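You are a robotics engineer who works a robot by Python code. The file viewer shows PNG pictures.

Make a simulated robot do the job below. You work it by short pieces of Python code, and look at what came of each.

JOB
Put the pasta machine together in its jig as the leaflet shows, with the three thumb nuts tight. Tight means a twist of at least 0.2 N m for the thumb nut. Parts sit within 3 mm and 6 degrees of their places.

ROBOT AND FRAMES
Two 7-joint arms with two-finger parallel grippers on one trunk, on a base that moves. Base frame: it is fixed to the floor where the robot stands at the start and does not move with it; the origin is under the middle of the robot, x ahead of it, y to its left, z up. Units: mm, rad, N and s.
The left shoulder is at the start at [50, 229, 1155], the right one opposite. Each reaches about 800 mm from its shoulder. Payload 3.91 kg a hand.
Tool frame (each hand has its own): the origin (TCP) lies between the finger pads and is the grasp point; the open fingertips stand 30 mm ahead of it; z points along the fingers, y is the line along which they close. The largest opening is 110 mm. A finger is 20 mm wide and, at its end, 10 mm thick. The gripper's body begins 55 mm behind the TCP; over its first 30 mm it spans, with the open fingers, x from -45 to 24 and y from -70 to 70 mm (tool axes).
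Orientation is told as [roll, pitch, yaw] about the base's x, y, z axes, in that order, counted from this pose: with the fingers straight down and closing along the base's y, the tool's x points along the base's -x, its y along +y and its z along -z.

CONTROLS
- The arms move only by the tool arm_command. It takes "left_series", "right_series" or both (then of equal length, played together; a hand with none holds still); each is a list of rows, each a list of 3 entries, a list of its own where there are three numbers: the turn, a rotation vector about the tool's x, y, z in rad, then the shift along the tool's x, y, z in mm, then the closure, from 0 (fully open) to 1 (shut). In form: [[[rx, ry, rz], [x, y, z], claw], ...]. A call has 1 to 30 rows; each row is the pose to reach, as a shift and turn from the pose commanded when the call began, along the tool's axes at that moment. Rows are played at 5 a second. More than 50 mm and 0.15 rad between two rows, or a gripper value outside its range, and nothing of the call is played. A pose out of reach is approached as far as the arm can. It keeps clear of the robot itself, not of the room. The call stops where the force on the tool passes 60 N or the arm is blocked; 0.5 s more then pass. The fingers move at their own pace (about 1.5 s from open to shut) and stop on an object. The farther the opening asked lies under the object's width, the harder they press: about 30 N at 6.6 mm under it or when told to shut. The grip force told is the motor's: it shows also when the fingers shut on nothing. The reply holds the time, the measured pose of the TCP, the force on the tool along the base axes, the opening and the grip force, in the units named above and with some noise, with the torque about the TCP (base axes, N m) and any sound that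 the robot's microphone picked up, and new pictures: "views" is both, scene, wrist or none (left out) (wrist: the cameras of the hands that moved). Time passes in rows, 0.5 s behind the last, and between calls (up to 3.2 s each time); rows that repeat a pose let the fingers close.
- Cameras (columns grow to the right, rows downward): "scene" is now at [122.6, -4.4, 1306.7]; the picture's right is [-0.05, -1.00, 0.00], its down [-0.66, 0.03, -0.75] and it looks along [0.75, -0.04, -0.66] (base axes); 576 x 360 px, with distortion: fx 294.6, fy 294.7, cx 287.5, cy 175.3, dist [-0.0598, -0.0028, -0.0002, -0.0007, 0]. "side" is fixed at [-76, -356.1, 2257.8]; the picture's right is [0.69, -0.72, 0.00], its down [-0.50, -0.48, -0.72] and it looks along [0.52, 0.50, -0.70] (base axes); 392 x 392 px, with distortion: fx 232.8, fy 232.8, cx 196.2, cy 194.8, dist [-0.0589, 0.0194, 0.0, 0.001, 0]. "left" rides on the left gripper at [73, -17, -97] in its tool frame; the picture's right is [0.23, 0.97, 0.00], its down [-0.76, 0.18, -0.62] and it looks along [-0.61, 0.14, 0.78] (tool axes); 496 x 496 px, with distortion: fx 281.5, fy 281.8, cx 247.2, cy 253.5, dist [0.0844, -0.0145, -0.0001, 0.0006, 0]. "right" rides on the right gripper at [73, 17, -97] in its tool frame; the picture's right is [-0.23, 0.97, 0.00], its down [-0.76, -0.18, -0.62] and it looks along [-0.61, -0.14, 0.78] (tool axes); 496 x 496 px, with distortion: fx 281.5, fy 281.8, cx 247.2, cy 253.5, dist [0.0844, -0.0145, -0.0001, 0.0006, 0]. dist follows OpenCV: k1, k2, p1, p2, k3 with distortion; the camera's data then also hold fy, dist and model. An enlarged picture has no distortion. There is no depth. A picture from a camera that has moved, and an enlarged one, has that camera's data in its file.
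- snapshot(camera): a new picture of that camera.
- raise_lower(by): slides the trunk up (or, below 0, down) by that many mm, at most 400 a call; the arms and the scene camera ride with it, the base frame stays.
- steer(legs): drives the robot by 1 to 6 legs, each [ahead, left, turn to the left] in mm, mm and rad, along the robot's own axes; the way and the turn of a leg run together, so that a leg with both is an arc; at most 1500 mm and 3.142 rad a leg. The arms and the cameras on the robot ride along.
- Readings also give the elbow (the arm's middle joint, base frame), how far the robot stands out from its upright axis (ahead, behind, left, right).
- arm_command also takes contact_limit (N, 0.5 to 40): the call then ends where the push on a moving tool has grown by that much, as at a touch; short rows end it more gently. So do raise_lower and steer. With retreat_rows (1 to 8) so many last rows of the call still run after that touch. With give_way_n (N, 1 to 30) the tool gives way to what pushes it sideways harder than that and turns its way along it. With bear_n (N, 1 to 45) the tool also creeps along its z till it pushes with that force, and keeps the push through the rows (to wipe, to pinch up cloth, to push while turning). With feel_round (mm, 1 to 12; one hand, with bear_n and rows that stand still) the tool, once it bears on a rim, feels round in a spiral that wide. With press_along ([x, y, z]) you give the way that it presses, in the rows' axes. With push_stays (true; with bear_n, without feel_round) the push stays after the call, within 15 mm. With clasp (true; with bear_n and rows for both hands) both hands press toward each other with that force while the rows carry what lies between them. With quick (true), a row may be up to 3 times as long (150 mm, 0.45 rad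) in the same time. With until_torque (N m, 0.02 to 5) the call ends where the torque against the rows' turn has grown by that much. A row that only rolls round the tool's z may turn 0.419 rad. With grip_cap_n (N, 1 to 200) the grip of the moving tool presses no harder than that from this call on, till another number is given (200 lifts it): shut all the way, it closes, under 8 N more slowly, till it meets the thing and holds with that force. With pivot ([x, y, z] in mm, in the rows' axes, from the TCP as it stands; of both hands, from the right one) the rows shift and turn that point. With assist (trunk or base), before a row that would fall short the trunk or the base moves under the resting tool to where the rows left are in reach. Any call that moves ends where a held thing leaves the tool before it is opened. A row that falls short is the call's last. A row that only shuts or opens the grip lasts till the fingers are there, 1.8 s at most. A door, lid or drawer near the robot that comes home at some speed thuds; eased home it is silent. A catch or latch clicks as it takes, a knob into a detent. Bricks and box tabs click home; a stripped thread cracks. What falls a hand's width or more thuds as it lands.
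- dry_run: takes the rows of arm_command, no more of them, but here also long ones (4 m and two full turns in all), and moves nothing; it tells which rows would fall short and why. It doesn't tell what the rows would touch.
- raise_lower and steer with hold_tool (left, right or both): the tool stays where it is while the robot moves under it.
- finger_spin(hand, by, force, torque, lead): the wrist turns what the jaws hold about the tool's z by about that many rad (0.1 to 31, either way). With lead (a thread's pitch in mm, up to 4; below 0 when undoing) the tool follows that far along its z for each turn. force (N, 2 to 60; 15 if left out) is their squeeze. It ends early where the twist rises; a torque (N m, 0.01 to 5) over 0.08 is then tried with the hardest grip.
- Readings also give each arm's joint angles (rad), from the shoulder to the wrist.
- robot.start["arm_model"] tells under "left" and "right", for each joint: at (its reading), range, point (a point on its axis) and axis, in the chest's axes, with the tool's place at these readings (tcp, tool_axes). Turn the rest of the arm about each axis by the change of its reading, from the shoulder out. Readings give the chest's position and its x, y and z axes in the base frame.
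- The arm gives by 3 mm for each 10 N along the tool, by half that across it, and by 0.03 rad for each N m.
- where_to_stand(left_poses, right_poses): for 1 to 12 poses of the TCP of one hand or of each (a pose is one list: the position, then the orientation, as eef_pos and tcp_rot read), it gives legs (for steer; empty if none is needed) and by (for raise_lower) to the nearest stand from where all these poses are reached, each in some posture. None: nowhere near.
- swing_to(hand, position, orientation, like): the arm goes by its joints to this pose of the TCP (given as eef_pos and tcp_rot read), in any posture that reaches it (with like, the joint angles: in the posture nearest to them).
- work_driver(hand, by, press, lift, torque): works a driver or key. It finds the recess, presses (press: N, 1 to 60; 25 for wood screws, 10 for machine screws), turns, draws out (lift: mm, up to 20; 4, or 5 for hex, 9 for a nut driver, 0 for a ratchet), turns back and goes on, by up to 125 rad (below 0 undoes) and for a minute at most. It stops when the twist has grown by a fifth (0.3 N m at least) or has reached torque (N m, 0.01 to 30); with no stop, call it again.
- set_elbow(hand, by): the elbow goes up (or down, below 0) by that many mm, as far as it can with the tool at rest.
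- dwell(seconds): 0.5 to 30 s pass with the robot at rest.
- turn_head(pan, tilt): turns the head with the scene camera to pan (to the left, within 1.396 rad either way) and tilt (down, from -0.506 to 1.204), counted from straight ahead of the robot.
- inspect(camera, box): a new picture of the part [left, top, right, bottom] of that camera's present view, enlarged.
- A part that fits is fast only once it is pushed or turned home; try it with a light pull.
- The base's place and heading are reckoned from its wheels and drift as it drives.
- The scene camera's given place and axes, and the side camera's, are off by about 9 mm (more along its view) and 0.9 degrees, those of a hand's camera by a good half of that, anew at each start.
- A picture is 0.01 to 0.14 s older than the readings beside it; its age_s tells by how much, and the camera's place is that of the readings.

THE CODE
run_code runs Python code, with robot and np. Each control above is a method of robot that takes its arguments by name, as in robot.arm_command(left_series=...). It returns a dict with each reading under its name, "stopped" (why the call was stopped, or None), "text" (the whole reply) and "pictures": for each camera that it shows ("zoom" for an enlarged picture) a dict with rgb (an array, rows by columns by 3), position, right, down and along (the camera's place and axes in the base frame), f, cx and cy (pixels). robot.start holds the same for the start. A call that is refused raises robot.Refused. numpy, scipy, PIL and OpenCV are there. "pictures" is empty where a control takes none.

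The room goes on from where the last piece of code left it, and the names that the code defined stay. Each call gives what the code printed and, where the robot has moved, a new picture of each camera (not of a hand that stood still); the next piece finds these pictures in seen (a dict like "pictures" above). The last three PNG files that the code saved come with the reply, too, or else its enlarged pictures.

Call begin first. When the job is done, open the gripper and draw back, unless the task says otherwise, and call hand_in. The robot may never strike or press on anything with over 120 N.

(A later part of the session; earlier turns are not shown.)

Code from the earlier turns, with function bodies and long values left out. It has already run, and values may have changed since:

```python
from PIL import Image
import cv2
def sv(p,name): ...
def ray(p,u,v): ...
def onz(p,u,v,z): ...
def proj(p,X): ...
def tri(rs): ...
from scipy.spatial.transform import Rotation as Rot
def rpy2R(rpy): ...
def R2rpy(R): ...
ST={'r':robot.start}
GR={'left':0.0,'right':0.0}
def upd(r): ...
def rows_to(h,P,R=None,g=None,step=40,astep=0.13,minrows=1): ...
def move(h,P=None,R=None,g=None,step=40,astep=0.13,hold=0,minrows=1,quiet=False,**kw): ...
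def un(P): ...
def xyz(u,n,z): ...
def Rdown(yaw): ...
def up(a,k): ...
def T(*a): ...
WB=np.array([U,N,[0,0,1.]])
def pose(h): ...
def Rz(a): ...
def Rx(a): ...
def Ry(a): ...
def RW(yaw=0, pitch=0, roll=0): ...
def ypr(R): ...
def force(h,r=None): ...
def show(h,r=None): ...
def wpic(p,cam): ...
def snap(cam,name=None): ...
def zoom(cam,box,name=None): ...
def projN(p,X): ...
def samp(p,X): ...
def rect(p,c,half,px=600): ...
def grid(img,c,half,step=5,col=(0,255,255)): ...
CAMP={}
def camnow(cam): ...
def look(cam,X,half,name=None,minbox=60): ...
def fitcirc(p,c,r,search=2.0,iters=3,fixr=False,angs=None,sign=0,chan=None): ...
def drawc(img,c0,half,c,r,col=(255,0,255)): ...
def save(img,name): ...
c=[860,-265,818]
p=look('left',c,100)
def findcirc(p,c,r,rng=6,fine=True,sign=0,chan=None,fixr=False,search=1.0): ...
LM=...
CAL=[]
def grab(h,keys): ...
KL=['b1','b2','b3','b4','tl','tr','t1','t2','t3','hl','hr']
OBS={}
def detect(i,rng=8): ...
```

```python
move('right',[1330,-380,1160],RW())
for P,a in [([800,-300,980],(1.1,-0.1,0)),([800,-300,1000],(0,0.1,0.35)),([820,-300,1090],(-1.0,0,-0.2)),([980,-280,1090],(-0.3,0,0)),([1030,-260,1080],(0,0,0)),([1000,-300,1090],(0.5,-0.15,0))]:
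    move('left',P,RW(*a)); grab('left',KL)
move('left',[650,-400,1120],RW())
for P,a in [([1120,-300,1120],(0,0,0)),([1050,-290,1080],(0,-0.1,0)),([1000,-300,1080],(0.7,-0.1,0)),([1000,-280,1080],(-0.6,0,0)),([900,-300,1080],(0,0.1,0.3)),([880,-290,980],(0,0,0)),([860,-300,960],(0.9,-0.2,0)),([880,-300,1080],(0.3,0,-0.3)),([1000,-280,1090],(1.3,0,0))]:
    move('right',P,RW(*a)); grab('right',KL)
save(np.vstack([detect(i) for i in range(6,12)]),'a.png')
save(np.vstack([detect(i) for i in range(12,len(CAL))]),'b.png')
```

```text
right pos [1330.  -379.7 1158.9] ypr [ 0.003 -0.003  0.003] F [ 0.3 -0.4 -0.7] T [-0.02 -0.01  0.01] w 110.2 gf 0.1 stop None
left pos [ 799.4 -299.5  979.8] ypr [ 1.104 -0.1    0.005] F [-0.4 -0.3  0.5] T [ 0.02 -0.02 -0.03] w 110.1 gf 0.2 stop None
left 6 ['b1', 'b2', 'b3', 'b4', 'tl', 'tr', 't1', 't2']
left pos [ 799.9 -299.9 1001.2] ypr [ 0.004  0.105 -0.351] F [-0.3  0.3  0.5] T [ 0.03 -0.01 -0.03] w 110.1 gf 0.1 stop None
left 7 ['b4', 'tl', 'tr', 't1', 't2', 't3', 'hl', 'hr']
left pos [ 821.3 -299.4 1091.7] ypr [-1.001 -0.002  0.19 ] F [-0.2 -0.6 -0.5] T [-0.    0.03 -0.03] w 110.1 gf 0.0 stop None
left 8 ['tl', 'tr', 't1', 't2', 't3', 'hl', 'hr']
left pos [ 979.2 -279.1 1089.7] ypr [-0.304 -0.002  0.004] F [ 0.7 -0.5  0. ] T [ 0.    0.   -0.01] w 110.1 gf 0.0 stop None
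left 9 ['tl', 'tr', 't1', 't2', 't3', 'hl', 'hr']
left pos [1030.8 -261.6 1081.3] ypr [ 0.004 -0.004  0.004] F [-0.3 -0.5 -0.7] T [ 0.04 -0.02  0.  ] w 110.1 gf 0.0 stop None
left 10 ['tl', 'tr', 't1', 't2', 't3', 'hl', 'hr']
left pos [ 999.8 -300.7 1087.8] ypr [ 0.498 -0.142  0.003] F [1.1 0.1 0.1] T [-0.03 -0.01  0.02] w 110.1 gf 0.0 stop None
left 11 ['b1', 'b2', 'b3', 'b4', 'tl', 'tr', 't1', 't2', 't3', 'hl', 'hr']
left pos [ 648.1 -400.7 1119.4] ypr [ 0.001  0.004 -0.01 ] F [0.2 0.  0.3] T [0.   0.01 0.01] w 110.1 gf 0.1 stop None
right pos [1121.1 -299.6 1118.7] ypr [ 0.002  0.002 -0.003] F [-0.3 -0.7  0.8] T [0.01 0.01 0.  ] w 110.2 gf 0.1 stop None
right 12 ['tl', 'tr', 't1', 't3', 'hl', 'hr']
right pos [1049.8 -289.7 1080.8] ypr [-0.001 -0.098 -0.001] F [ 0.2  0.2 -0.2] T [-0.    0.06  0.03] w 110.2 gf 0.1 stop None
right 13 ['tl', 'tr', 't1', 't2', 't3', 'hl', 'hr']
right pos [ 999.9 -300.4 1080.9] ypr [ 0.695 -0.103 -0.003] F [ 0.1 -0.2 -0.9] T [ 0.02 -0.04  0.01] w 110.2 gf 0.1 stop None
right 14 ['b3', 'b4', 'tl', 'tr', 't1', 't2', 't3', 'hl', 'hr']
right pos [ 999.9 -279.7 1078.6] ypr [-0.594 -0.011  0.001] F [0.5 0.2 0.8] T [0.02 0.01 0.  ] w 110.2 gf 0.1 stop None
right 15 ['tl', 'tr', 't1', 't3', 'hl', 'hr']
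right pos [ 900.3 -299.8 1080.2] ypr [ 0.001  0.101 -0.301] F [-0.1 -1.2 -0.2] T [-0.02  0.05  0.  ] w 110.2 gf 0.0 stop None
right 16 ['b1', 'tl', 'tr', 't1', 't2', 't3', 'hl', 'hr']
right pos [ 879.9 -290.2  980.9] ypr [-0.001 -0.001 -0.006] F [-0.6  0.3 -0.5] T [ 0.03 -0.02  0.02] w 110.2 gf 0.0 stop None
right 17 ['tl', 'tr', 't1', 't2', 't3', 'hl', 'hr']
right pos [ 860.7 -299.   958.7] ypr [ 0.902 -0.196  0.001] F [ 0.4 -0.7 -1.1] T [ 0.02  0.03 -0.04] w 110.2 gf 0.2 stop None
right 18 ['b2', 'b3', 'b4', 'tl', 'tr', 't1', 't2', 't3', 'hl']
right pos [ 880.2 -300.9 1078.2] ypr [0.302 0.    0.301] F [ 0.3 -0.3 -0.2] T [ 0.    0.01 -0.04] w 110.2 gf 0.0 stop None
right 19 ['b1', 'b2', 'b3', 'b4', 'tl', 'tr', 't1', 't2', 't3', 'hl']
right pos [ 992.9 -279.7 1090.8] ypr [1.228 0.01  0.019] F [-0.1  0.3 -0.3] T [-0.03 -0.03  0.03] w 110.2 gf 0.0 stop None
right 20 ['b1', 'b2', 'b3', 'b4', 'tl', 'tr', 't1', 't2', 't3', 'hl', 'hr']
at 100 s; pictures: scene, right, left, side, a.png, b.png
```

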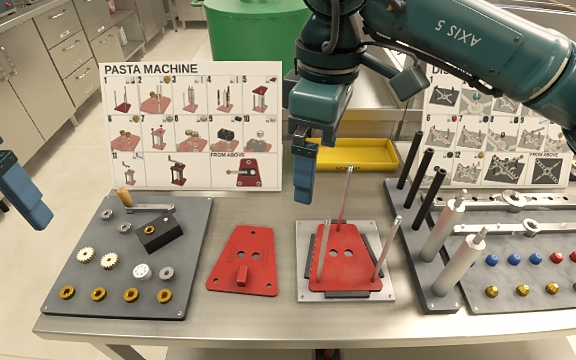

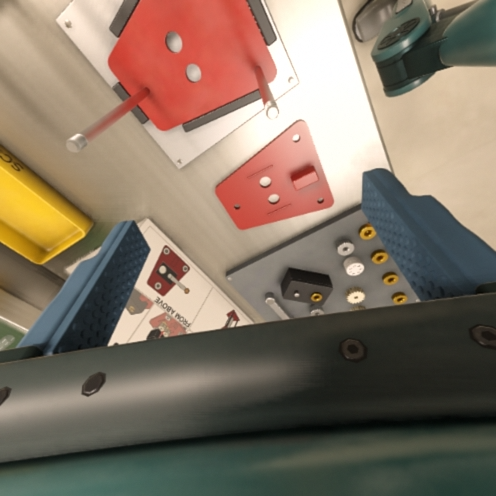

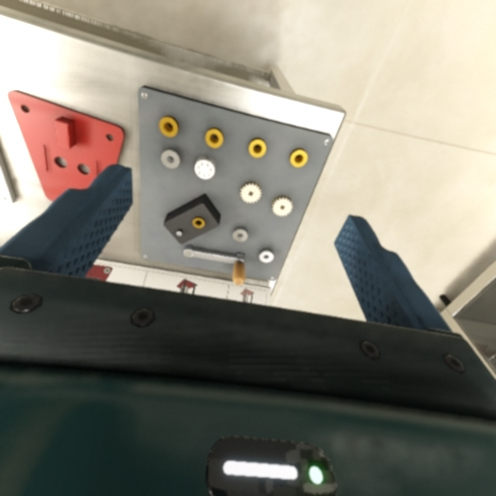

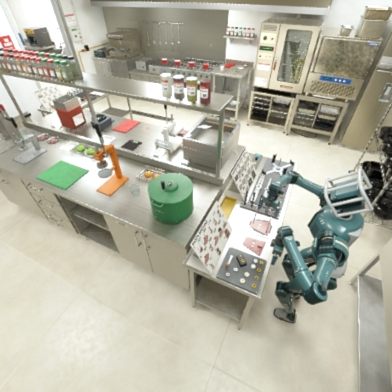

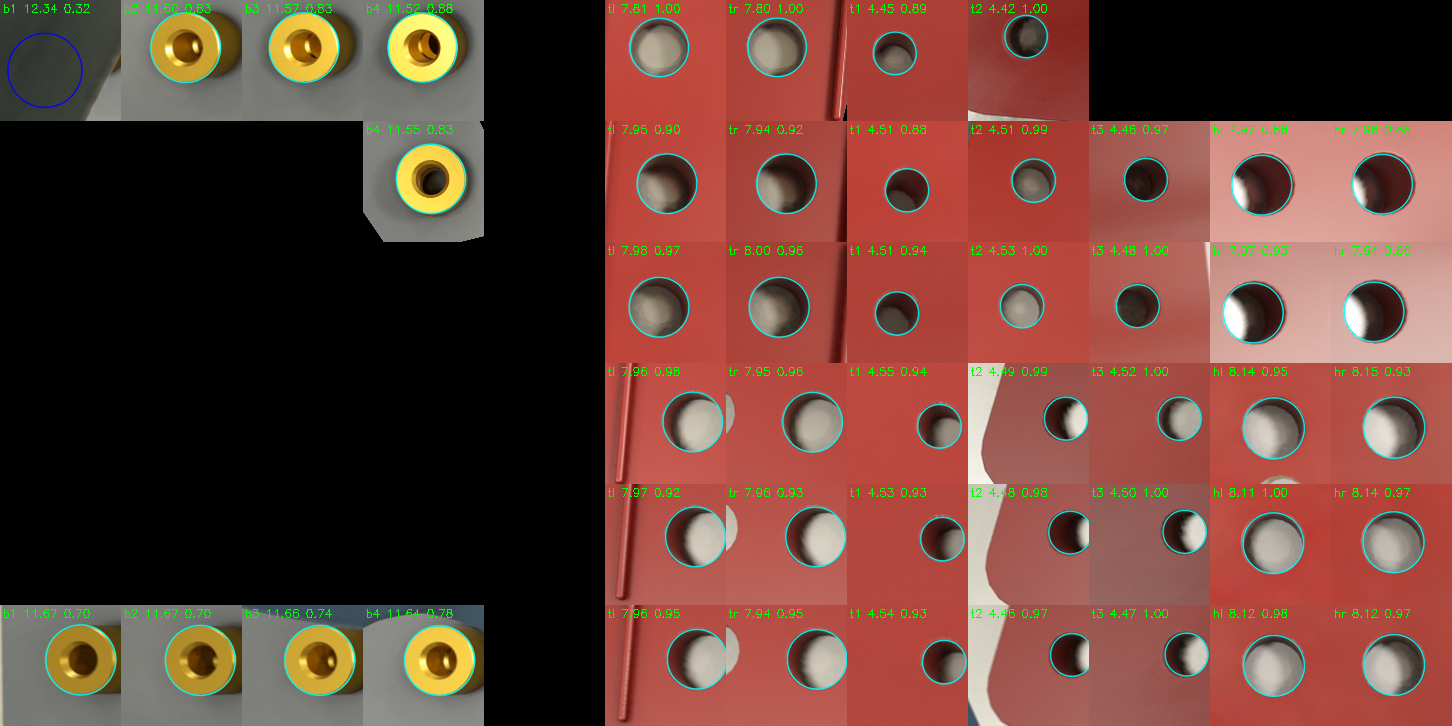

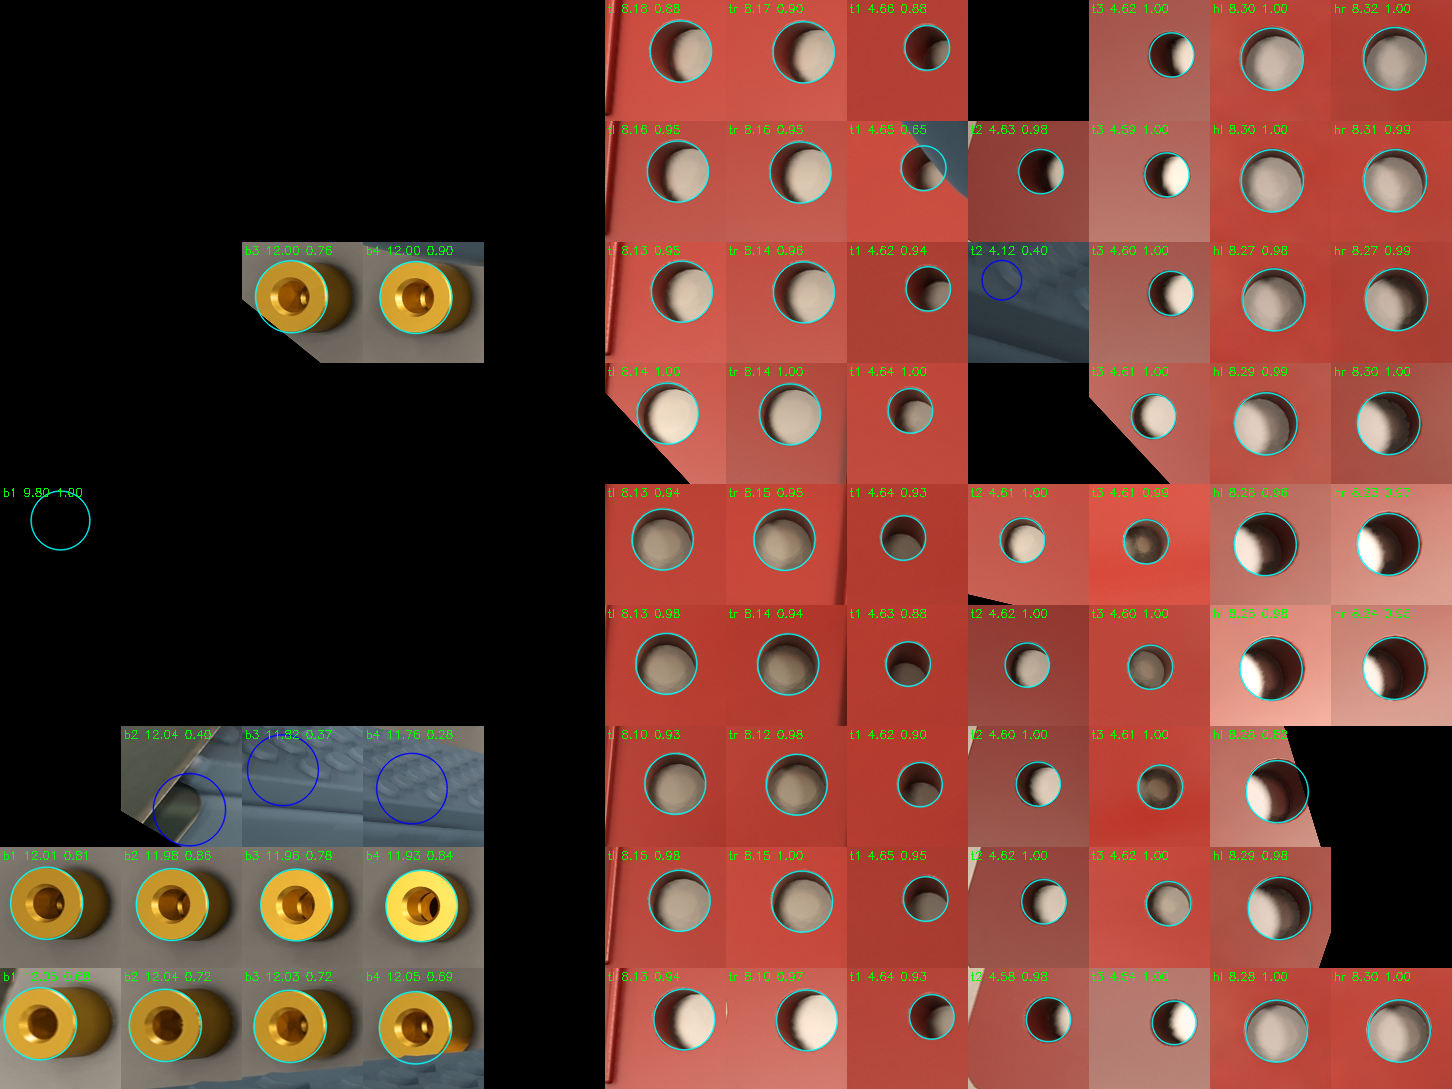

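```python
from scipy.optimize import least_squares
good=[(i,k) for (i,k),o in OBS.items() if o[1]>0.78 and (i,k)!=(16,'b1')]
keys=sorted({k for i,k in good})
CN={h:(np.array([73,-17 if h=='left' else 17,-97.]),None) for h in['left','right']}
for h in CN:
    Ms=[c[2]['tR'].T@c[2]['gR'] for c in CAL if c[0]==h]
    ts=np.array([c[2]['tR'].T@(c[2]['gpos']-c[2]['tP']) for c in CAL if c[0]==h])
    Rm=Rot.from_matrix(np.array(Ms)).mean().as_matrix(); CN[h]=(CN[h][0],Rm)
    print(h);print(np.c_[ts,[1000*Rot.from_matrix(Rm.T@M).as_rotvec() for M in Ms],np.array([c[2]['gpos']-c[2]['tP']-c[2]['tR']@CN[h][0] for c in CAL if c[0]==h])].round(1))
def campose(p,x,mode):
    h=p['cam']; d=x[:6] if h=='left' else x[6:12]
    if mode=='tool':
        Rc=p['tR']@CN[h][1]; Pc=p['tP']+p['tR']@CN[h][0]
    else: Rc=p['gR'];Pc=p['gpos']
    return Pc+Rc@d[:3], Rc@Rot.from_rotvec(d[3:]/1000).as_matrix()
def resid(x,mode):
    out=[]
    for i,k in good:
        p=CAL[i][1][k]; Pc,Rc=campose(p,x,mode); X=x[12+3*keys.index(k):][:3]
        c=Rc.T@(X-Pc); uv=OBS[(i,k)][0]
        out+= [c[0]-c[2]*(uv[0]-p['cx'])/p['f'], c[1]-c[2]*(uv[1]-p['cy'])/p['f']]
    return np.array(out)
x0=np.r_[np.zeros(12),np.concatenate([LM[k][0] for k in keys])]
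SOL={}
for mode in['tool','given']:
    s=least_squares(resid,x0,args=(mode,),loss='soft_l1',f_scale=0.5); SOL[mode]=s.x
    e=resid(s.x,mode).reshape(-1,2); print(mode,'rms',np.sqrt((e**2).mean()),s.x[:12].round(2))
    print({k:s.x[12+3*j:15+3*j].round(1).tolist() for j,k in enumerate(keys)})
    print([np.round(e[[g[0]==i for g in good]].mean(0),1).tolist() for i in range(len(CAL))])
```

```text
left
[[ 74.  -17.5 -96.6  -3.1  -1.5  -0.8   0.5  -1.   -0.3]
 [ 75.3 -16.8 -98.2   0.7  -0.6   1.4  -0.2  -2.1   1.6]
 [ 73.3 -16.1 -98.8   0.3  -0.1  -0.7  -0.7   0.6   1.8]
 [ 75.3 -15.4 -97.1  -0.1   2.3   0.7  -1.6  -2.3   0.1]
 [ 73.3 -15.4 -96.7  -2.8   0.7  -0.5  -1.6  -0.4  -0.2]
 [ 74.  -17.2 -97.5   1.   -1.6  -2.    0.7  -0.6   0.7]
 [ 72.  -16.8 -97.3   0.4   1.1  -1.2  -1.    0.4   0.2]
 [ 72.5 -17.6 -97.7   2.6   0.4   0.1   0.3   0.4   0.9]
 [ 72.7 -17.7 -98.4   3.    1.    1.1   0.8  -0.6   1.2]
 [ 74.5 -18.  -97.6  -0.1  -2.1   1.1   0.5  -1.8   0.6]
 [ 74.2 -16.  -96.8  -0.8   2.    1.1  -1.   -1.2  -0.2]
 [ 74.3 -16.3 -97.8  -1.1  -1.6  -0.4  -0.1  -1.4   0.9]]
right
[[ 73.7  17.  -98.9   0.3  -1.2  -0.5   0.   -0.7   1.9]
 [ 73.4  16.3 -98.2   1.   -0.8   1.8   0.7  -0.3   1.2]
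 [ 73.2  15.9 -96.2   1.    2.4  -1.1   1.    0.5  -0.8]
 [ 72.7  16.  -98.   -0.6   1.4   0.1   1.   -0.3   1. ]
 [ 72.2  16.5 -96.4  -1.7  -0.6  -2.    0.6   0.8  -0.4]
 [ 71.9  16.5 -97.7   0.8   1.    0.1   0.5   1.1   0.7]
 [ 74.2  17.5 -96.8  -1.2  -0.7   1.3   0.6  -1.1   0. ]
 [ 71.9  15.7 -99.1  -1.1   1.2  -0.6   1.5   1.6   1.6]
 [ 74.6  18.7 -97.3   1.5  -2.8   0.8   0.9  -2.1   0.3]]
tool rms 0.5307166082960331 [ 2.65  2.71 -5.13  0.84  2.49 -2.32  0.53  0.79  4.36  4.8   5.24 -8.35]
{'b1': [561.9, -350.2, 825.1], 'b2': [621.5, -350.1, 824.7], 'b3': [681.7, -348.6, 825.1], 'b4': [741.9, -348.1, 825.2], 'hl': [1045.5, -252.2, 819.1], 'hr': [1075.4, -251.8, 819.3], 't1': [882.1, -199.8, 808.7], 't2': [822.8, -308.9, 808.1], 't3': [922.5, -317.2, 808.3], 'tl': [862.7, -252.1, 808.1], 'tr': [892.5, -254.6, 808.2]}
[[0.0, 0.0], [0.3, -0.8], [-0.2, 0.5], [0.7, -0.7], [0.1, 0.3], [-0.6, -0.1], [0.0, 0.0], [0.2, 0.8], [-0.3, -0.9], [-0.4, -0.5], [0.9, 0.2], [-0.4, 1.0], [0.8, -0.0], [0.2, -0.2], [0.2, -0.5], [-0.5, 0.4], [-0.7, 0.4], [0.1, -0.0], [0.2, -0.2], [0.2, 0.8], [-0.5, -1.0]]
given rms 0.7521461329755516 [-0.52  4.57 -4.01  3.84  6.81  3.56 -0.86  0.3   3.84  3.54  5.91 -2.96]
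{'b1': [562.3, -348.6, 826.6], 'b2': [622.2, -348.6, 826.5], 'b3': [682.9, -348.0, 829.1], 'b4': [742.5, -347.0, 826.3], 'hl': [1046.5, -252.4, 819.3], 'hr': [1076.4, -252.2, 819.2], 't1': [883.1, -199.7, 809.7], 't2': [823.5, -308.4, 809.6], 't3': [923.1, -317.2, 809.7], 'tl': [863.5, -251.9, 809.8], 'tr': [893.4, -254.5, 809.5]}
[[0.3, -0.2], [0.0, 1.2], [-0.1, 0.0], [-1.4, 0.5], [-0.8, -0.4], [0.3, -0.1], [0.6, -2.5], [0.5, 0.1], [0.3, 0.4], [0.5, 0.1], [-1.2, -0.6], [-0.3, 0.2], [0.1, -0.0], [0.2, -0.1], [0.4, 0.1], [-0.5, 0.1], [-0.4, -0.6], [-0.0, -0.2], [0.1, 1.3], [0.8, -0.5], [-0.9, 1.2]]
at 100 s; pictures: none, as the robot has not moved
```

```python
def campose(p,x,mode):
    wp,wr=mode
    h=p['cam']; d=x[:6] if h=='left' else x[6:12]
    key=('cp',mode)
    if key not in p:
        Rt=p['tR']@CN[h][1]; Pt=p['tP']+p['tR']@CN[h][0]
        Rc=Rt@Rot.from_rotvec(wr*Rot.from_matrix(Rt.T@p['gR']).as_rotvec()).as_matrix()
        p[key]=(Pt+wp*(p['gpos']-Pt),Rc)
    Pc,Rc=p[key]
    return Pc+Rc@d[:3], Rc@Rot.from_rotvec(d[3:]/1000).as_matrix()
for mode in[(0,0),(0.25,0),(0.5,0),(0,0.5),(0.25,0.25),(0.4,0.4),(0.4,0.8),(0.5,0.5)]:
    s=least_squares(resid,SOL['tool'],args=(mode,)); SOL[mode]=s.x
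    e=resid(s.x,mode).reshape(-1,2); print(mode,'rms',np.sqrt((e**2).mean()).round(3),s.x[:12].round(2))
# small move test
for i in range(8):
    r=upd(robot.arm_command(left_series=[[[0,0,0],[0,1.0 if i<4 else 0.3,0],0]]*2)); p=snap('left')
    print(pose('left')[0].round(1),(p['gpos']-p['tR']@CN['left'][0]).round(1),ypr(pose('left')[1]),r['left_joint angles'],r['chest position'])
```

```text
(0, 0) rms 0.526 [ 2.66  2.59 -5.21  0.56  2.5  -2.11  0.46  0.96  4.37  5.44  5.06 -7.99]
(0.25, 0) rms 0.452 [ 2.19  2.5  -5.1   0.28  2.82 -1.15  0.3   0.54  4.26  4.68  5.13 -7.6 ]
(0.5, 0) rms 0.483 [ 1.73  2.4  -4.99 -0.    3.15 -0.19  0.13  0.11  4.14  3.93  5.19 -7.2 ]
(0, 0.5) rms 0.465 [ 2.12  3.42 -5.06  1.92  3.9  -1.43  0.18  1.59  4.17  6.07  5.58 -6.66]
(0.25, 0.25) rms 0.39 [ 1.93  2.91 -5.02  0.97  3.52 -0.81  0.16  0.84  4.15  4.99  5.38 -6.93]
(0.4, 0.4) rms 0.371 [ 1.49  3.1  -4.91  1.21  4.13 -0.02 -0.02  0.77  4.02  4.71  5.58 -6.3 ]
(0.4, 0.8) rms 0.391 [ 1.06  3.76 -4.81  2.28  5.25  0.52 -0.25  1.27  3.84  5.19  6.01 -5.24]
(0.5, 0.5) rms 0.391 [ 1.2   3.22 -4.84  1.36  4.54  0.5  -0.14  0.73  3.93  4.53  5.71 -5.88]
[ 648.5 -400.3 1119.7] [ 649.2 -401.3 1120. ] [ 0.002  0.001 -0.006] [2.44, 1.347, -2.016, 2.262, -1.169, 1.763, -2.224] [1113.7, -408.5, 1183.5]
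[ 647.3 -400.4 1120.1] [ 647.3 -400.  1120.9] [ 0.002  0.001 -0.006] [2.44, 1.351, -2.016, 2.26, -1.171, 1.765, -2.227] [1113.6, -408.5, 1183.5]
[ 647.3 -400.3 1120.1] [ 647.3 -400.  1120.9] [ 0.002  0.001 -0.006] [2.44, 1.351, -2.016, 2.26, -1.171, 1.765, -2.227] [1113.7, -408.5, 1183.5]
[ 647.  -399.2 1118.8] [ 645.9 -400.2 1120.3] [ 0.003  0.003 -0.004] [2.44, 1.354, -2.014, 2.26, -1.171, 1.768, -2.231] [1113.6, -408.5, 1183.5]
[ 647.1 -399.2 1118.8] [ 646.3 -400.3 1120.1] [ 0.002  0.001 -0.006] [2.44, 1.354, -2.014, 2.26, -1.171, 1.768, -2.231] [1113.7, -408.5, 1183.5]
[ 646.6 -400.3 1119.8] [ 644.7 -401.4 1121.9] [ 0.003  0.003 -0.006] [2.44, 1.358, -2.014, 2.258, -1.173, 1.77, -2.234] [1113.6, -408.5, 1183.5]
[ 646.6 -400.3 1119.8] [ 644.9 -401.4 1121.8] [ 0.005  0.002 -0.009] [2.44, 1.358, -2.014, 2.258, -1.173, 1.77, -2.234] [1113.7, -408.5, 1183.5]
[ 644.5 -399.  1121. ] [ 644.4 -402.2 1119.6] [ 0.002  0.001 -0.005] [2.44, 1.36, -2.014, 2.258, -1.175, 1.773, -2.236] [1113.7, -408.5, 1183.5]
at 104 s; pictures: scene, left, side
```

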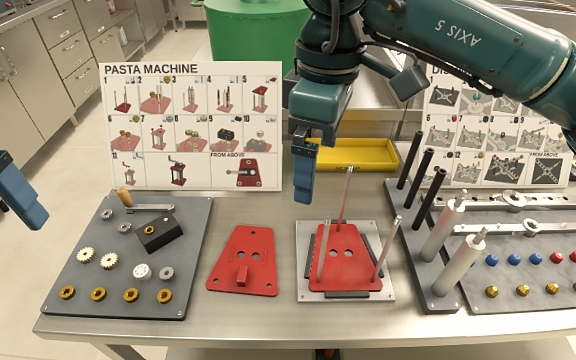

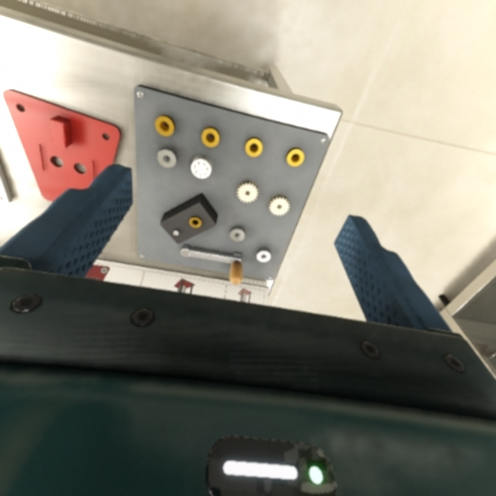

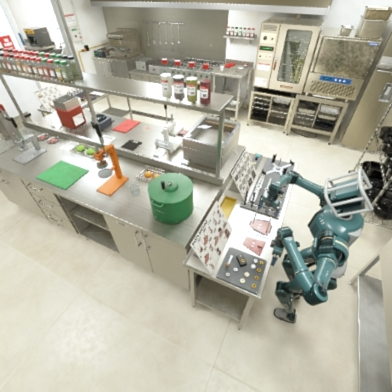

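```python
XC=SOL[(0.4,0.4)].copy(); MAP={k:XC[12+3*j:15+3*j].copy() for j,k in enumerate(keys)}
print({k:v.round(1).tolist() for k,v in MAP.items()})
LOG=[]
def upd(r):
    if 'left_eef_pos' in r or 'right_eef_pos' in r:
        d=dict(ST['r']); d.update(r); ST['r']=d
        LOG.append({k:v for k,v in d.items() if k not in('pictures','text','arm_model')})
    return r
def setcam(q,Pc,Rc):
    q['position']=Pc; q['right'],q['down'],q['along']=Rc.T
SCN=np.zeros(6)
def wpic(p,cam):
    q=dict(p); q['cam']=cam
    for k in ['position','right','down','along']: q[k]=WB@np.array(p[k],float)
    q['gpos']=q['position'].copy(); q['gR']=np.array([q['right'],q['down'],q['along']]).T
    if cam in('left','right'):
        q['tP'],q['tR']=pose(cam); q['q']=ST['r'][cam+'_joint angles']; q['log']=len(LOG)-1
        setcam(q,*campose(q,XC,(0.4,0.4)))
    elif cam=='scene':
        setcam(q,q['gpos']+q['gR']@SCN[:3],q['gR']@Rot.from_rotvec(SCN[3:]/1000).as_matrix())
    return q
def HE(h):
    d=XC[:6] if h=='left' else XC[6:12]
    return CN[h][0]+CN[h][1]@d[:3], CN[h][1]@Rot.from_rotvec(d[3:]/1000).as_matrix()
print(HE('left')[0],HE('right')[0])
move('right',[1200,-330,1150],RW(0.7,0.2))
move('left',[800,-330,1100],RW())
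move('right',[1130,-330,1170],RW(1.45,0.85))
```

```text
{'b1': [562.3, -349.8, 826.2], 'b2': [621.8, -349.7, 825.5], 'b3': [682.0, -348.5, 826.3], 'b4': [742.1, -347.9, 825.8], 'hl': [1046.0, -252.3, 819.1], 'hr': [1075.9, -252.0, 819.2], 't1': [882.4, -199.8, 809.0], 't2': [823.0, -308.9, 808.7], 't3': [922.7, -317.3, 808.9], 'tl': [862.9, -252.1, 808.8], 'tr': [892.8, -254.6, 808.7]}
[  73.958  -15.696 -102.773] [ 69.975  16.271 -94.338]
right pos [1198.6 -332.3 1148.6] ypr [ 0.697  0.201 -0.001] F [-0.2 -0.5  0.9] T [-0.03  0.02  0.  ] w 110.2 gf 0.1 stop None
left pos [ 800.8 -331.9 1098.4] ypr [-0.006 -0.006  0.004] F [-0.3 -0.9 -0.6] T [-0.01  0.   -0.02] w 110.1 gf 0.1 stop None
right pos [1170.  -330.4 1158.1] ypr [0.994 0.495 0.074] F [-0.9  0.9 -0.6] T [-0.03  0.02  0.02] w 110.2 gf 0.0 stop None
at 109 s; pictures: scene, right, left, side
```

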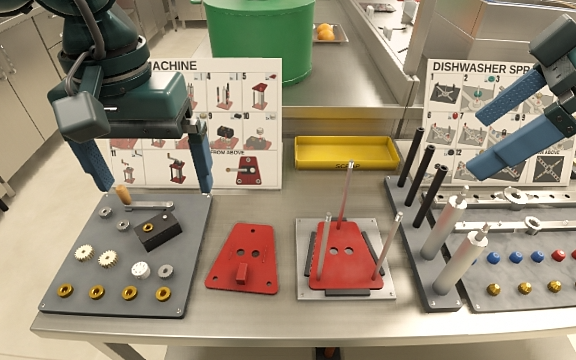

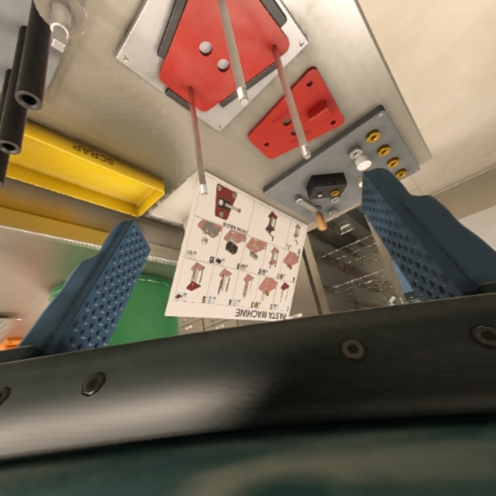

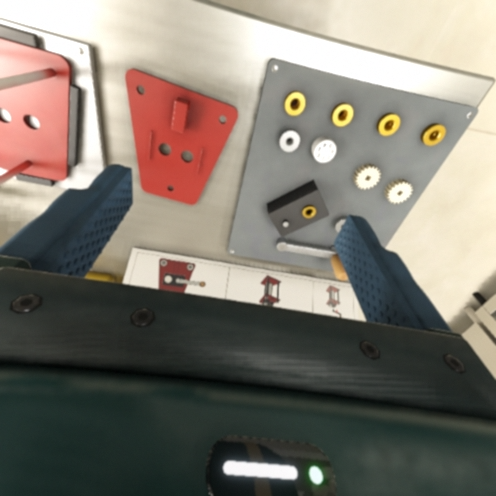

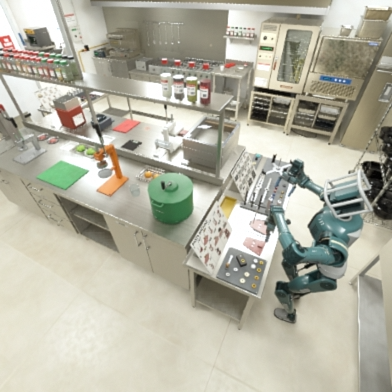

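```python
print(ST['r']['text'])
def move(h,P=None,R=None,g=None,step=40,astep=0.13,hold=0,minrows=1,quiet=False,check=True,**kw):
    rows=rows_to(h,P,R,g,step,astep,minrows)
    rows+= [rows[-1]]*hold
    if len(rows)>30: raise Exception('too many rows %d'%len(rows))
    if check:
        t=robot.dry_run(**{h+'_series':rows})['text']
        if 'every row is in reach' not in t: raise Exception(t)
    r=upd(robot.arm_command(**{h+'_series':rows},**kw))
    if g is not None: GR[h]=g
    if not quiet: show(h,r)
    return r
move('right',[1300,-380,1170],RW())
```

```text
clock: 108.9
left_eef_pos: [861.9, -93.3, 1098.5]
left_tcp_rot: [0.003, 0.006, 1.849]
left_contact_force: [0.2, 0.5, 0.2]
left_torque: [-0.02, 0.0, 0.0]
left_grip_width: 110.1
left_gripper_force: 0.0
left_joint angles: [2.25, 0.73, -1.979, 2.042, -1.093, 1.431, -1.972]
left_elbow: [641.4, -293.2, 1320.4]
right_eef_pos: [1215.7, 12.1, 1158.1]
right_tcp_rot: [0.074, -0.495, 2.85]
right_contact_force: [-1.1, 0.6, -0.6]
right_torque: [-0.03, 0.01, 0.02]
right_grip_width: 110.2
right_gripper_force: 0.0
right_joint angles: [1.044, 0.805, -0.278, 2.121, -1.424, 2.009, -3.011]
right_elbow: [1474.2, -43.1, 1081.4]
right hand out of reach, approached as far as the arm can: row 4 (row 4: joint 6, 7 at its end (1 is at the shoulder); short by 3.0 mm and 0.052 rad)
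right joints allow a turn about the tool's z of: [6.109, 0.0]
trunk travel left (down, up): [-397.0, 106.0]
robot x, y, heading: [1112.2, -407.5, 1.856]
stands out: [443.0, 295.0, 490.0, 523.0]
chest position: [1113.3, -410.4, 1176.0]
chest axes: [[-0.2783, 0.9605, 0.0002], [-0.9605, -0.2783, 0.0], [0.0001, -0.0002, 1.0]]
head pan, tilt: [-0.002, 0.752]
right pos [1299.6 -380.  1171.8] ypr [-0.004 -0.001  0.   ] F [ 0.2 -0.4  0. ] T [0.05 0.02 0.01] w 110.2 gf 0.0 stop None
at 111 s; pictures: scene, right, side
```

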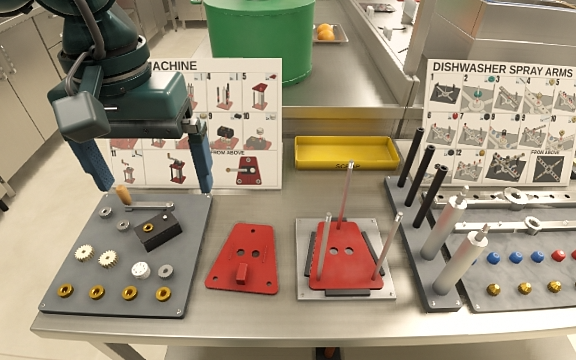

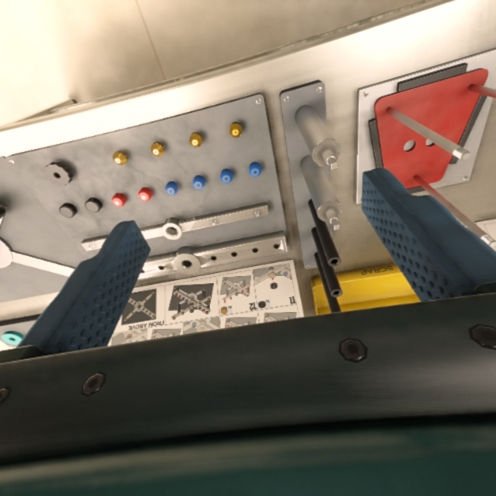

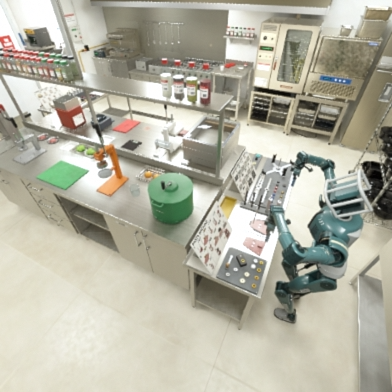

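```python
def planeview(p,O,ex,ey,x0,x1,y0,y1,k=3,step=20):
    xs=np.arange(x0,x1,1/k); ys=np.arange(y0,y1,1/k)
    X=np.array(O)+xs[None,:,None]*np.array(ex)+ys[:,None,None]*np.array(ey)
    img=samp(p,X).copy()
    for x in np.arange(np.ceil(x0/step)*step,x1,step):
        i=int((x-x0)*k); cv2.putText(img,'%g'%x,(i-10,12),0,0.35,(255,0,0),1)
        for y in np.arange(np.ceil(y0/step)*step,y1,step):
            j=int((y-y0)*k); cv2.circle(img,(i,j),1,(255,255,0),-1)
    for y in np.arange(np.ceil(y0/step)*step,y1,step): cv2.putText(img,'%g'%y,(0,int((y-y0)*k)+4),0,0.35,(255,0,0),1)
    return img
move('left',[945,-230,1220],RW())
upd(robot.turn_head(pan=0,tilt=0.05))
P,R=pose('left'); p=look('scene',P-R[:,2]*100,150); save(planeview(p,P,-R[:,1],R[:,2],-120,120,-240,50),'a.png')
move('left',[945,-230,1220],RW(np.pi/2))
P,R=pose('left'); p=look('scene',P-R[:,2]*100,150); save(planeview(p,P,R[:,0],R[:,2],-100,140,-240,50),'b.png')
```

```text
left pos [ 944.  -229.  1219.8] ypr [ 0.002 -0.002  0.006] F [-0.1 -1.  -0.2] T [-0.01 -0.01 -0.02] w 110.1 gf 0.1 stop None
left pos [ 945.6 -228.5 1222.5] ypr [ 1.579 -0.002 -0.004] F [0.3 0.1 0.6] T [0.02 0.   0.01] w 110.1 gf 0.1 stop None
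at 117 s; pictures: scene, left, side, a.png, b.png
```

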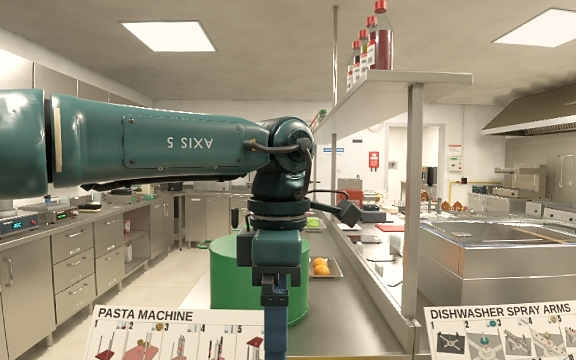

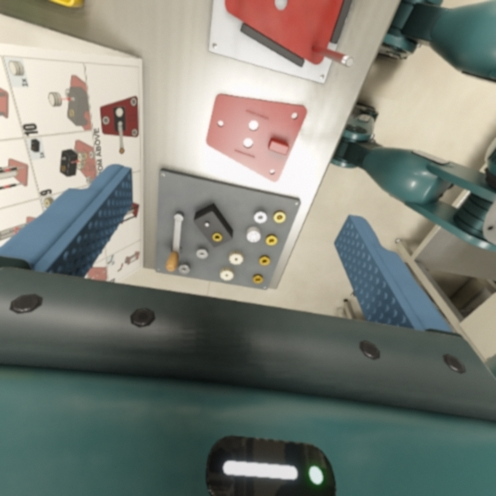

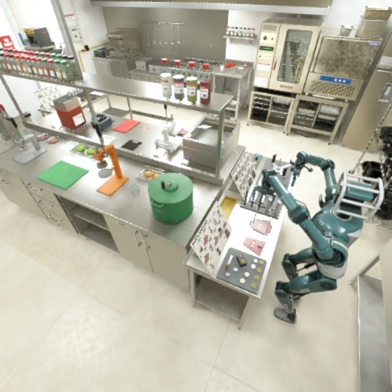

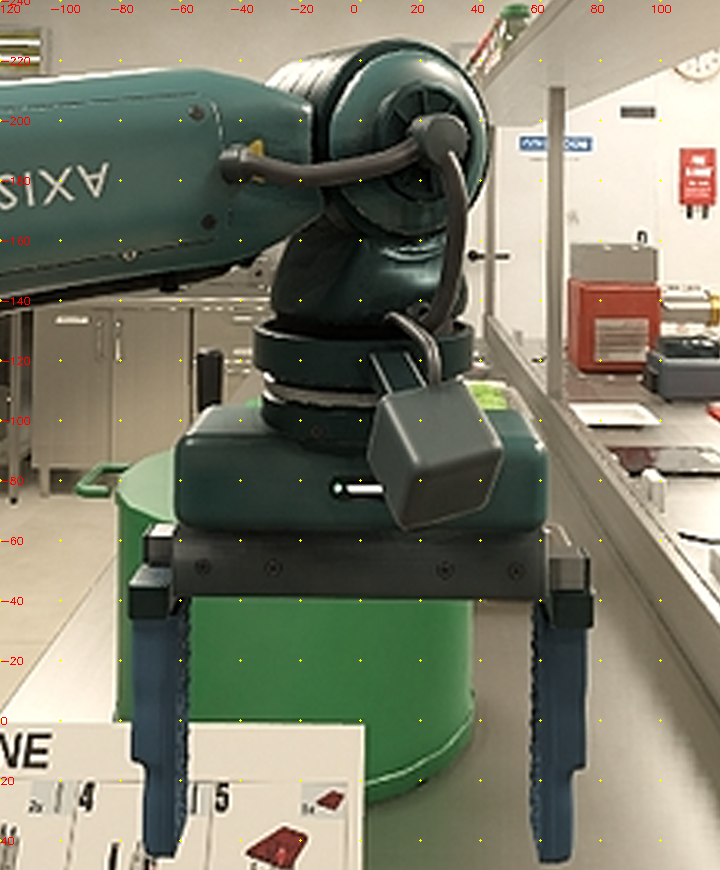

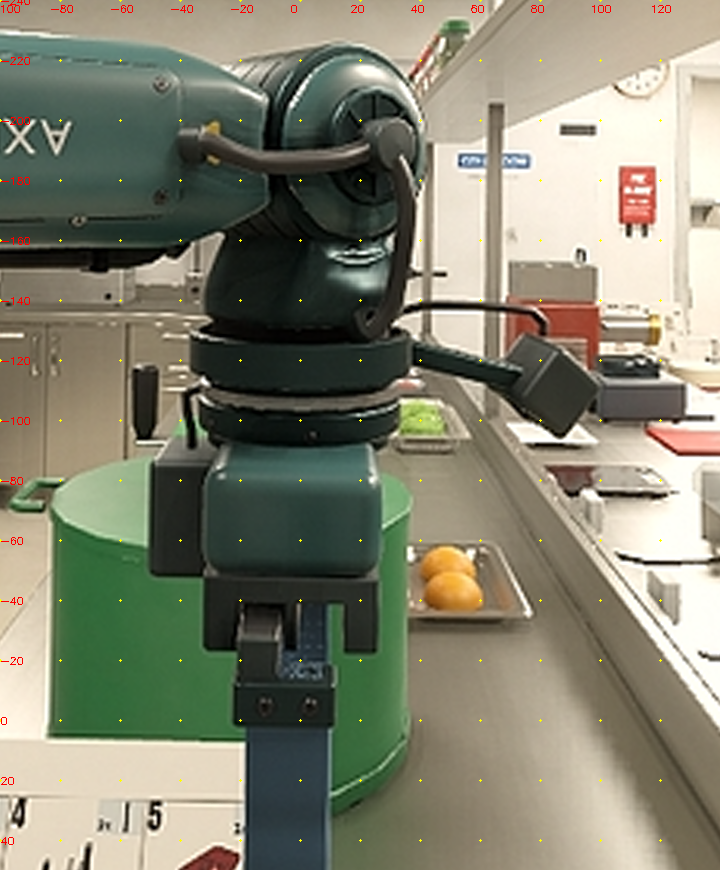

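```python
move('left',[700,-380,1120],RW())
upd(robot.turn_head(pan=0,tilt=0.75))
VW=[]
def view(h,items,half=25):
    upd(robot.dwell(seconds=0.5)); out={}
    for k,X in items.items():
        p=look(h,X,half,minbox=80)
        if p is not None: out[k]=p
    VW.append(out); return out
IT={'rA':[1011,-313,985],'rB':[1111,-313,985],'rC':[1061,-199,985],'ro1':[1226,-335,995],'ro2':[1226,-265,995],'s1':[1226,-193,970],'s2':[1226,-133,970],'s3':[1226,-73,970]}
rows=[]
for P,a in [([1150,-280,1160],(0,-0.1,0)),([1230,-250,1150],(0,0,0)),([1130,-280,1130],(-0.7,0,0)),([1200,-250,1140],(0.6,0,0))]:
    move('right',P,RW(*a)); o=view('right',IT,30)
    rows.append(np.hstack([grid(rect(o[k],IT[k],25,180),IT[k],25,10) if k in o else np.zeros((181,181,3),np.uint8) for k in IT]))
save(np.vstack(rows),'a.png')
```

```text
left pos [ 698.9 -378.  1117.4] ypr [-0.008 -0.001  0.   ] F [-0.3 -0.  -0.5] T [-0.   -0.01 -0.03] w 110.1 gf 0.0 stop None
right pos [1149.2 -279.2 1160. ] ypr [-0.    -0.097 -0.002] F [ 0.2 -0.6  0.2] T [-0.02 -0.   -0.01] w 110.2 gf 0.1 stop None
right pos [1229.9 -250.6 1150.7] ypr [-0.    -0.001  0.001] F [-0.1  0.5  0.8] T [ 0.02 -0.03 -0.01] w 110.2 gf 0.0 stop None
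right pos [1130.3 -280.4 1128.8] ypr [-0.698  0.    -0.001] F [ 0.4  0.7 -0.2] T [ 0.    0.01 -0.02] w 110.2 gf 0.2 stop None
right pos [1201.3 -250.6 1138.6] ypr [ 0.601 -0.002  0.002] F [-0.8 -0.5 -0.3] T [ 0.02  0.   -0.02] w 110.2 gf 0.1 stop None
at 130 s; pictures: scene, right, left, side, a.png
```

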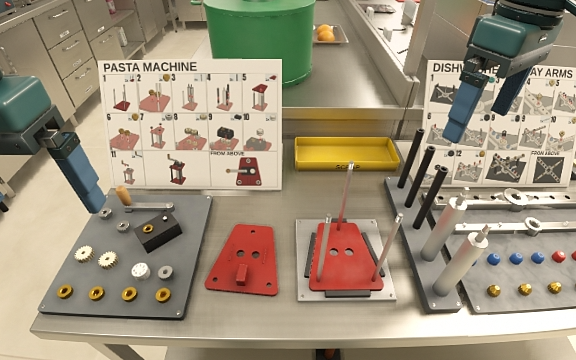

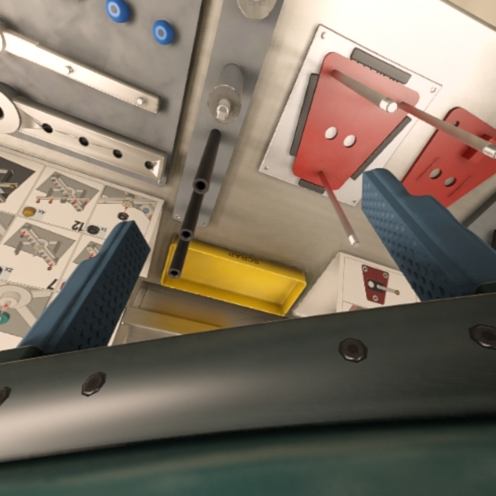

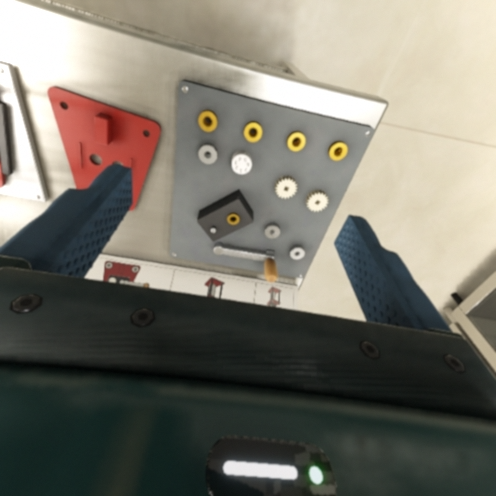

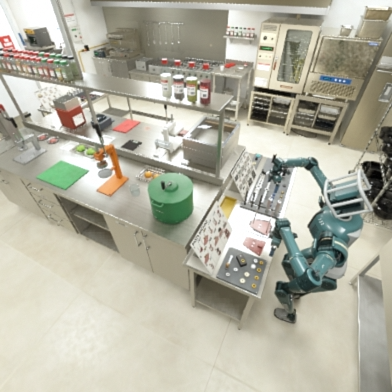

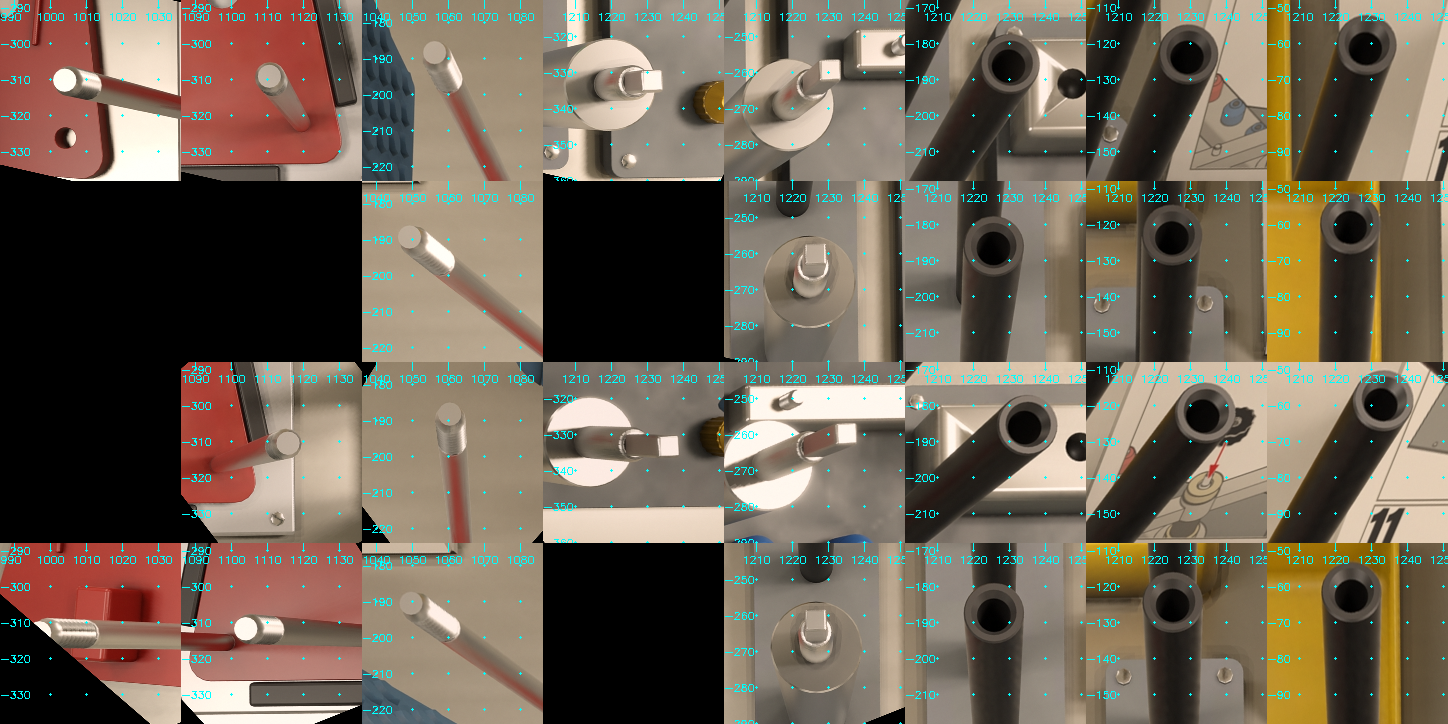

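```python
def rayto(p,X):
    d=np.array(X,float)-p['position']; return p['position'],d/np.linalg.norm(d)
def tpt(k,pix,half=25,px=180):
    rs=[]
    j=list(IT).index(k)
    for i,(x,y) in pix.items():
        X=np.array(IT[k],float)+[((x-181*j)-px/2)*2*half/px,-((y-181*i)-px/2)*2*half/px,0]
        rs.append(rayto(VW[i][k],X))
    return tri(rs)
E={}
E['rC']=tpt('rC',{0:(434,52),1:(409,237),2:(448,413),3:(411,603)})
E['rB']=tpt('rB',{0:(270,76),2:(288,443),3:(245,628)})
E['ro1']=tpt('ro1',{0:(651,81),2:(668,445)})
E['ro2']=tpt('ro2',{0:(830,69),1:(816,253),2:(846,433),3:(816,619)})
E['s1']=tpt('s1',{0:(1010,62),1:(993,246),2:(1027,424),3:(993,613)})
E['s2']=tpt('s2',{0:(1188,55),1:(1171,235),2:(1206,413),3:(1172,602)})
E['s3']=tpt('s3',{0:(1366,44),1:(1350,224),2:(1384,400),3:(1351,592)})
for k in E: print(k,E[k][0].round(1),np.round(E[k][1],1))
def multi(pics,X,r,rng=2,tiles=None,**kw):
    rs=[];rad=[]
    for p in pics:
        c,r2,q,_=findcirc(p,X,r,rng,**kw)
        if tiles is not None:
            t=drawc(rect(p,X,r+5,160),X,r+5,c,r2,(0,255,255) if q>0.6 else (0,0,255)); cv2.putText(t,'%.2f %.2f'%(r2,q),(2,12),0,0.4,(0,255,0),1); tiles.append(t)
        if q>0.6: rs.append(rayto(p,c)); rad.append(r2)
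    if len(rs)<2: return None,rs,rad
    X2,e=tri(rs); return X2,np.round(e,2),np.round(rad,2)
def sheet(tiles,n=8):
    h,w=tiles[0].shape[:2]; tiles=list(tiles)+[np.zeros_like(tiles[0])]*((-len(tiles))%n)
    return np.vstack([np.hstack(tiles[i:i+n]) for i in range(0,len(tiles),n)])
tl=[]
for k,r in [('rC',3),('rB',3),('s1',8),('s2',8),('s3',8)]:
    X,e,rad=multi([v[k] for v in VW if k in v],E[k][0],r,tiles=tl,search=0.6); print(k,X,e,rad)
    if X is not None: MAP[k]=X
save(sheet(tl),'a.png')
p=VW[2]['ro1'];X=E['ro1'][0]
a=planeview(p,X,[0,1,0],[0,0,-1],-20,20,-10,50,k=10,step=5)
p=look('scene',X-[0,0,90],110); b=planeview(p,X,[0.7,-0.7,0],[0,0,-1],-30,30,-10,200,k=4,step=10)
save(a,'b.png');save(b,'c.png')
```

```text
rC [1060.9 -198.5 1002.4] [0.4 0.7 0.4 1.2]
rB [1112.5 -311.6 1002.9] [0.5 0.1 0.6]
ro1 [1226.  -332.7 1008.6] [0.2 0.2]
ro2 [1226.2 -263.2 1007.1] [0.4 0.4 0.2 0.9]
s1 [1225.1 -193.8  985.2] [0.5 0.5 0.3 1.1]
s2 [1224.5 -134.6  985.2] [0.2 0.7 0.3 1. ]
s3 [1223.9  -74.4  984.6] [0.3 0.7 0.5 1.1]
rC [1061.135 -198.69  1002.797] [0.42 0.7  0.27 1.14] [2.96 2.96 2.97 2.94]
rB [1112.295 -311.523 1002.602] [0.67 0.24 0.68] [2.96 2.96 2.98]
s1 [1225.259 -193.616  984.677] [0.27 0.68 0.21 1.02] [7.93 7.68 7.94 7.91]
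s2 [1224.595 -133.885  984.457] [0.17 0.65 0.34 1.01] [7.89 7.94 7.89 7.91]
s3 [1223.933  -74.064  984.268] [0.08 0.77 0.4  1.1 ] [7.9  7.95 7.95 7.89]
at 130 s; pictures: a.png, b.png, c.png
```

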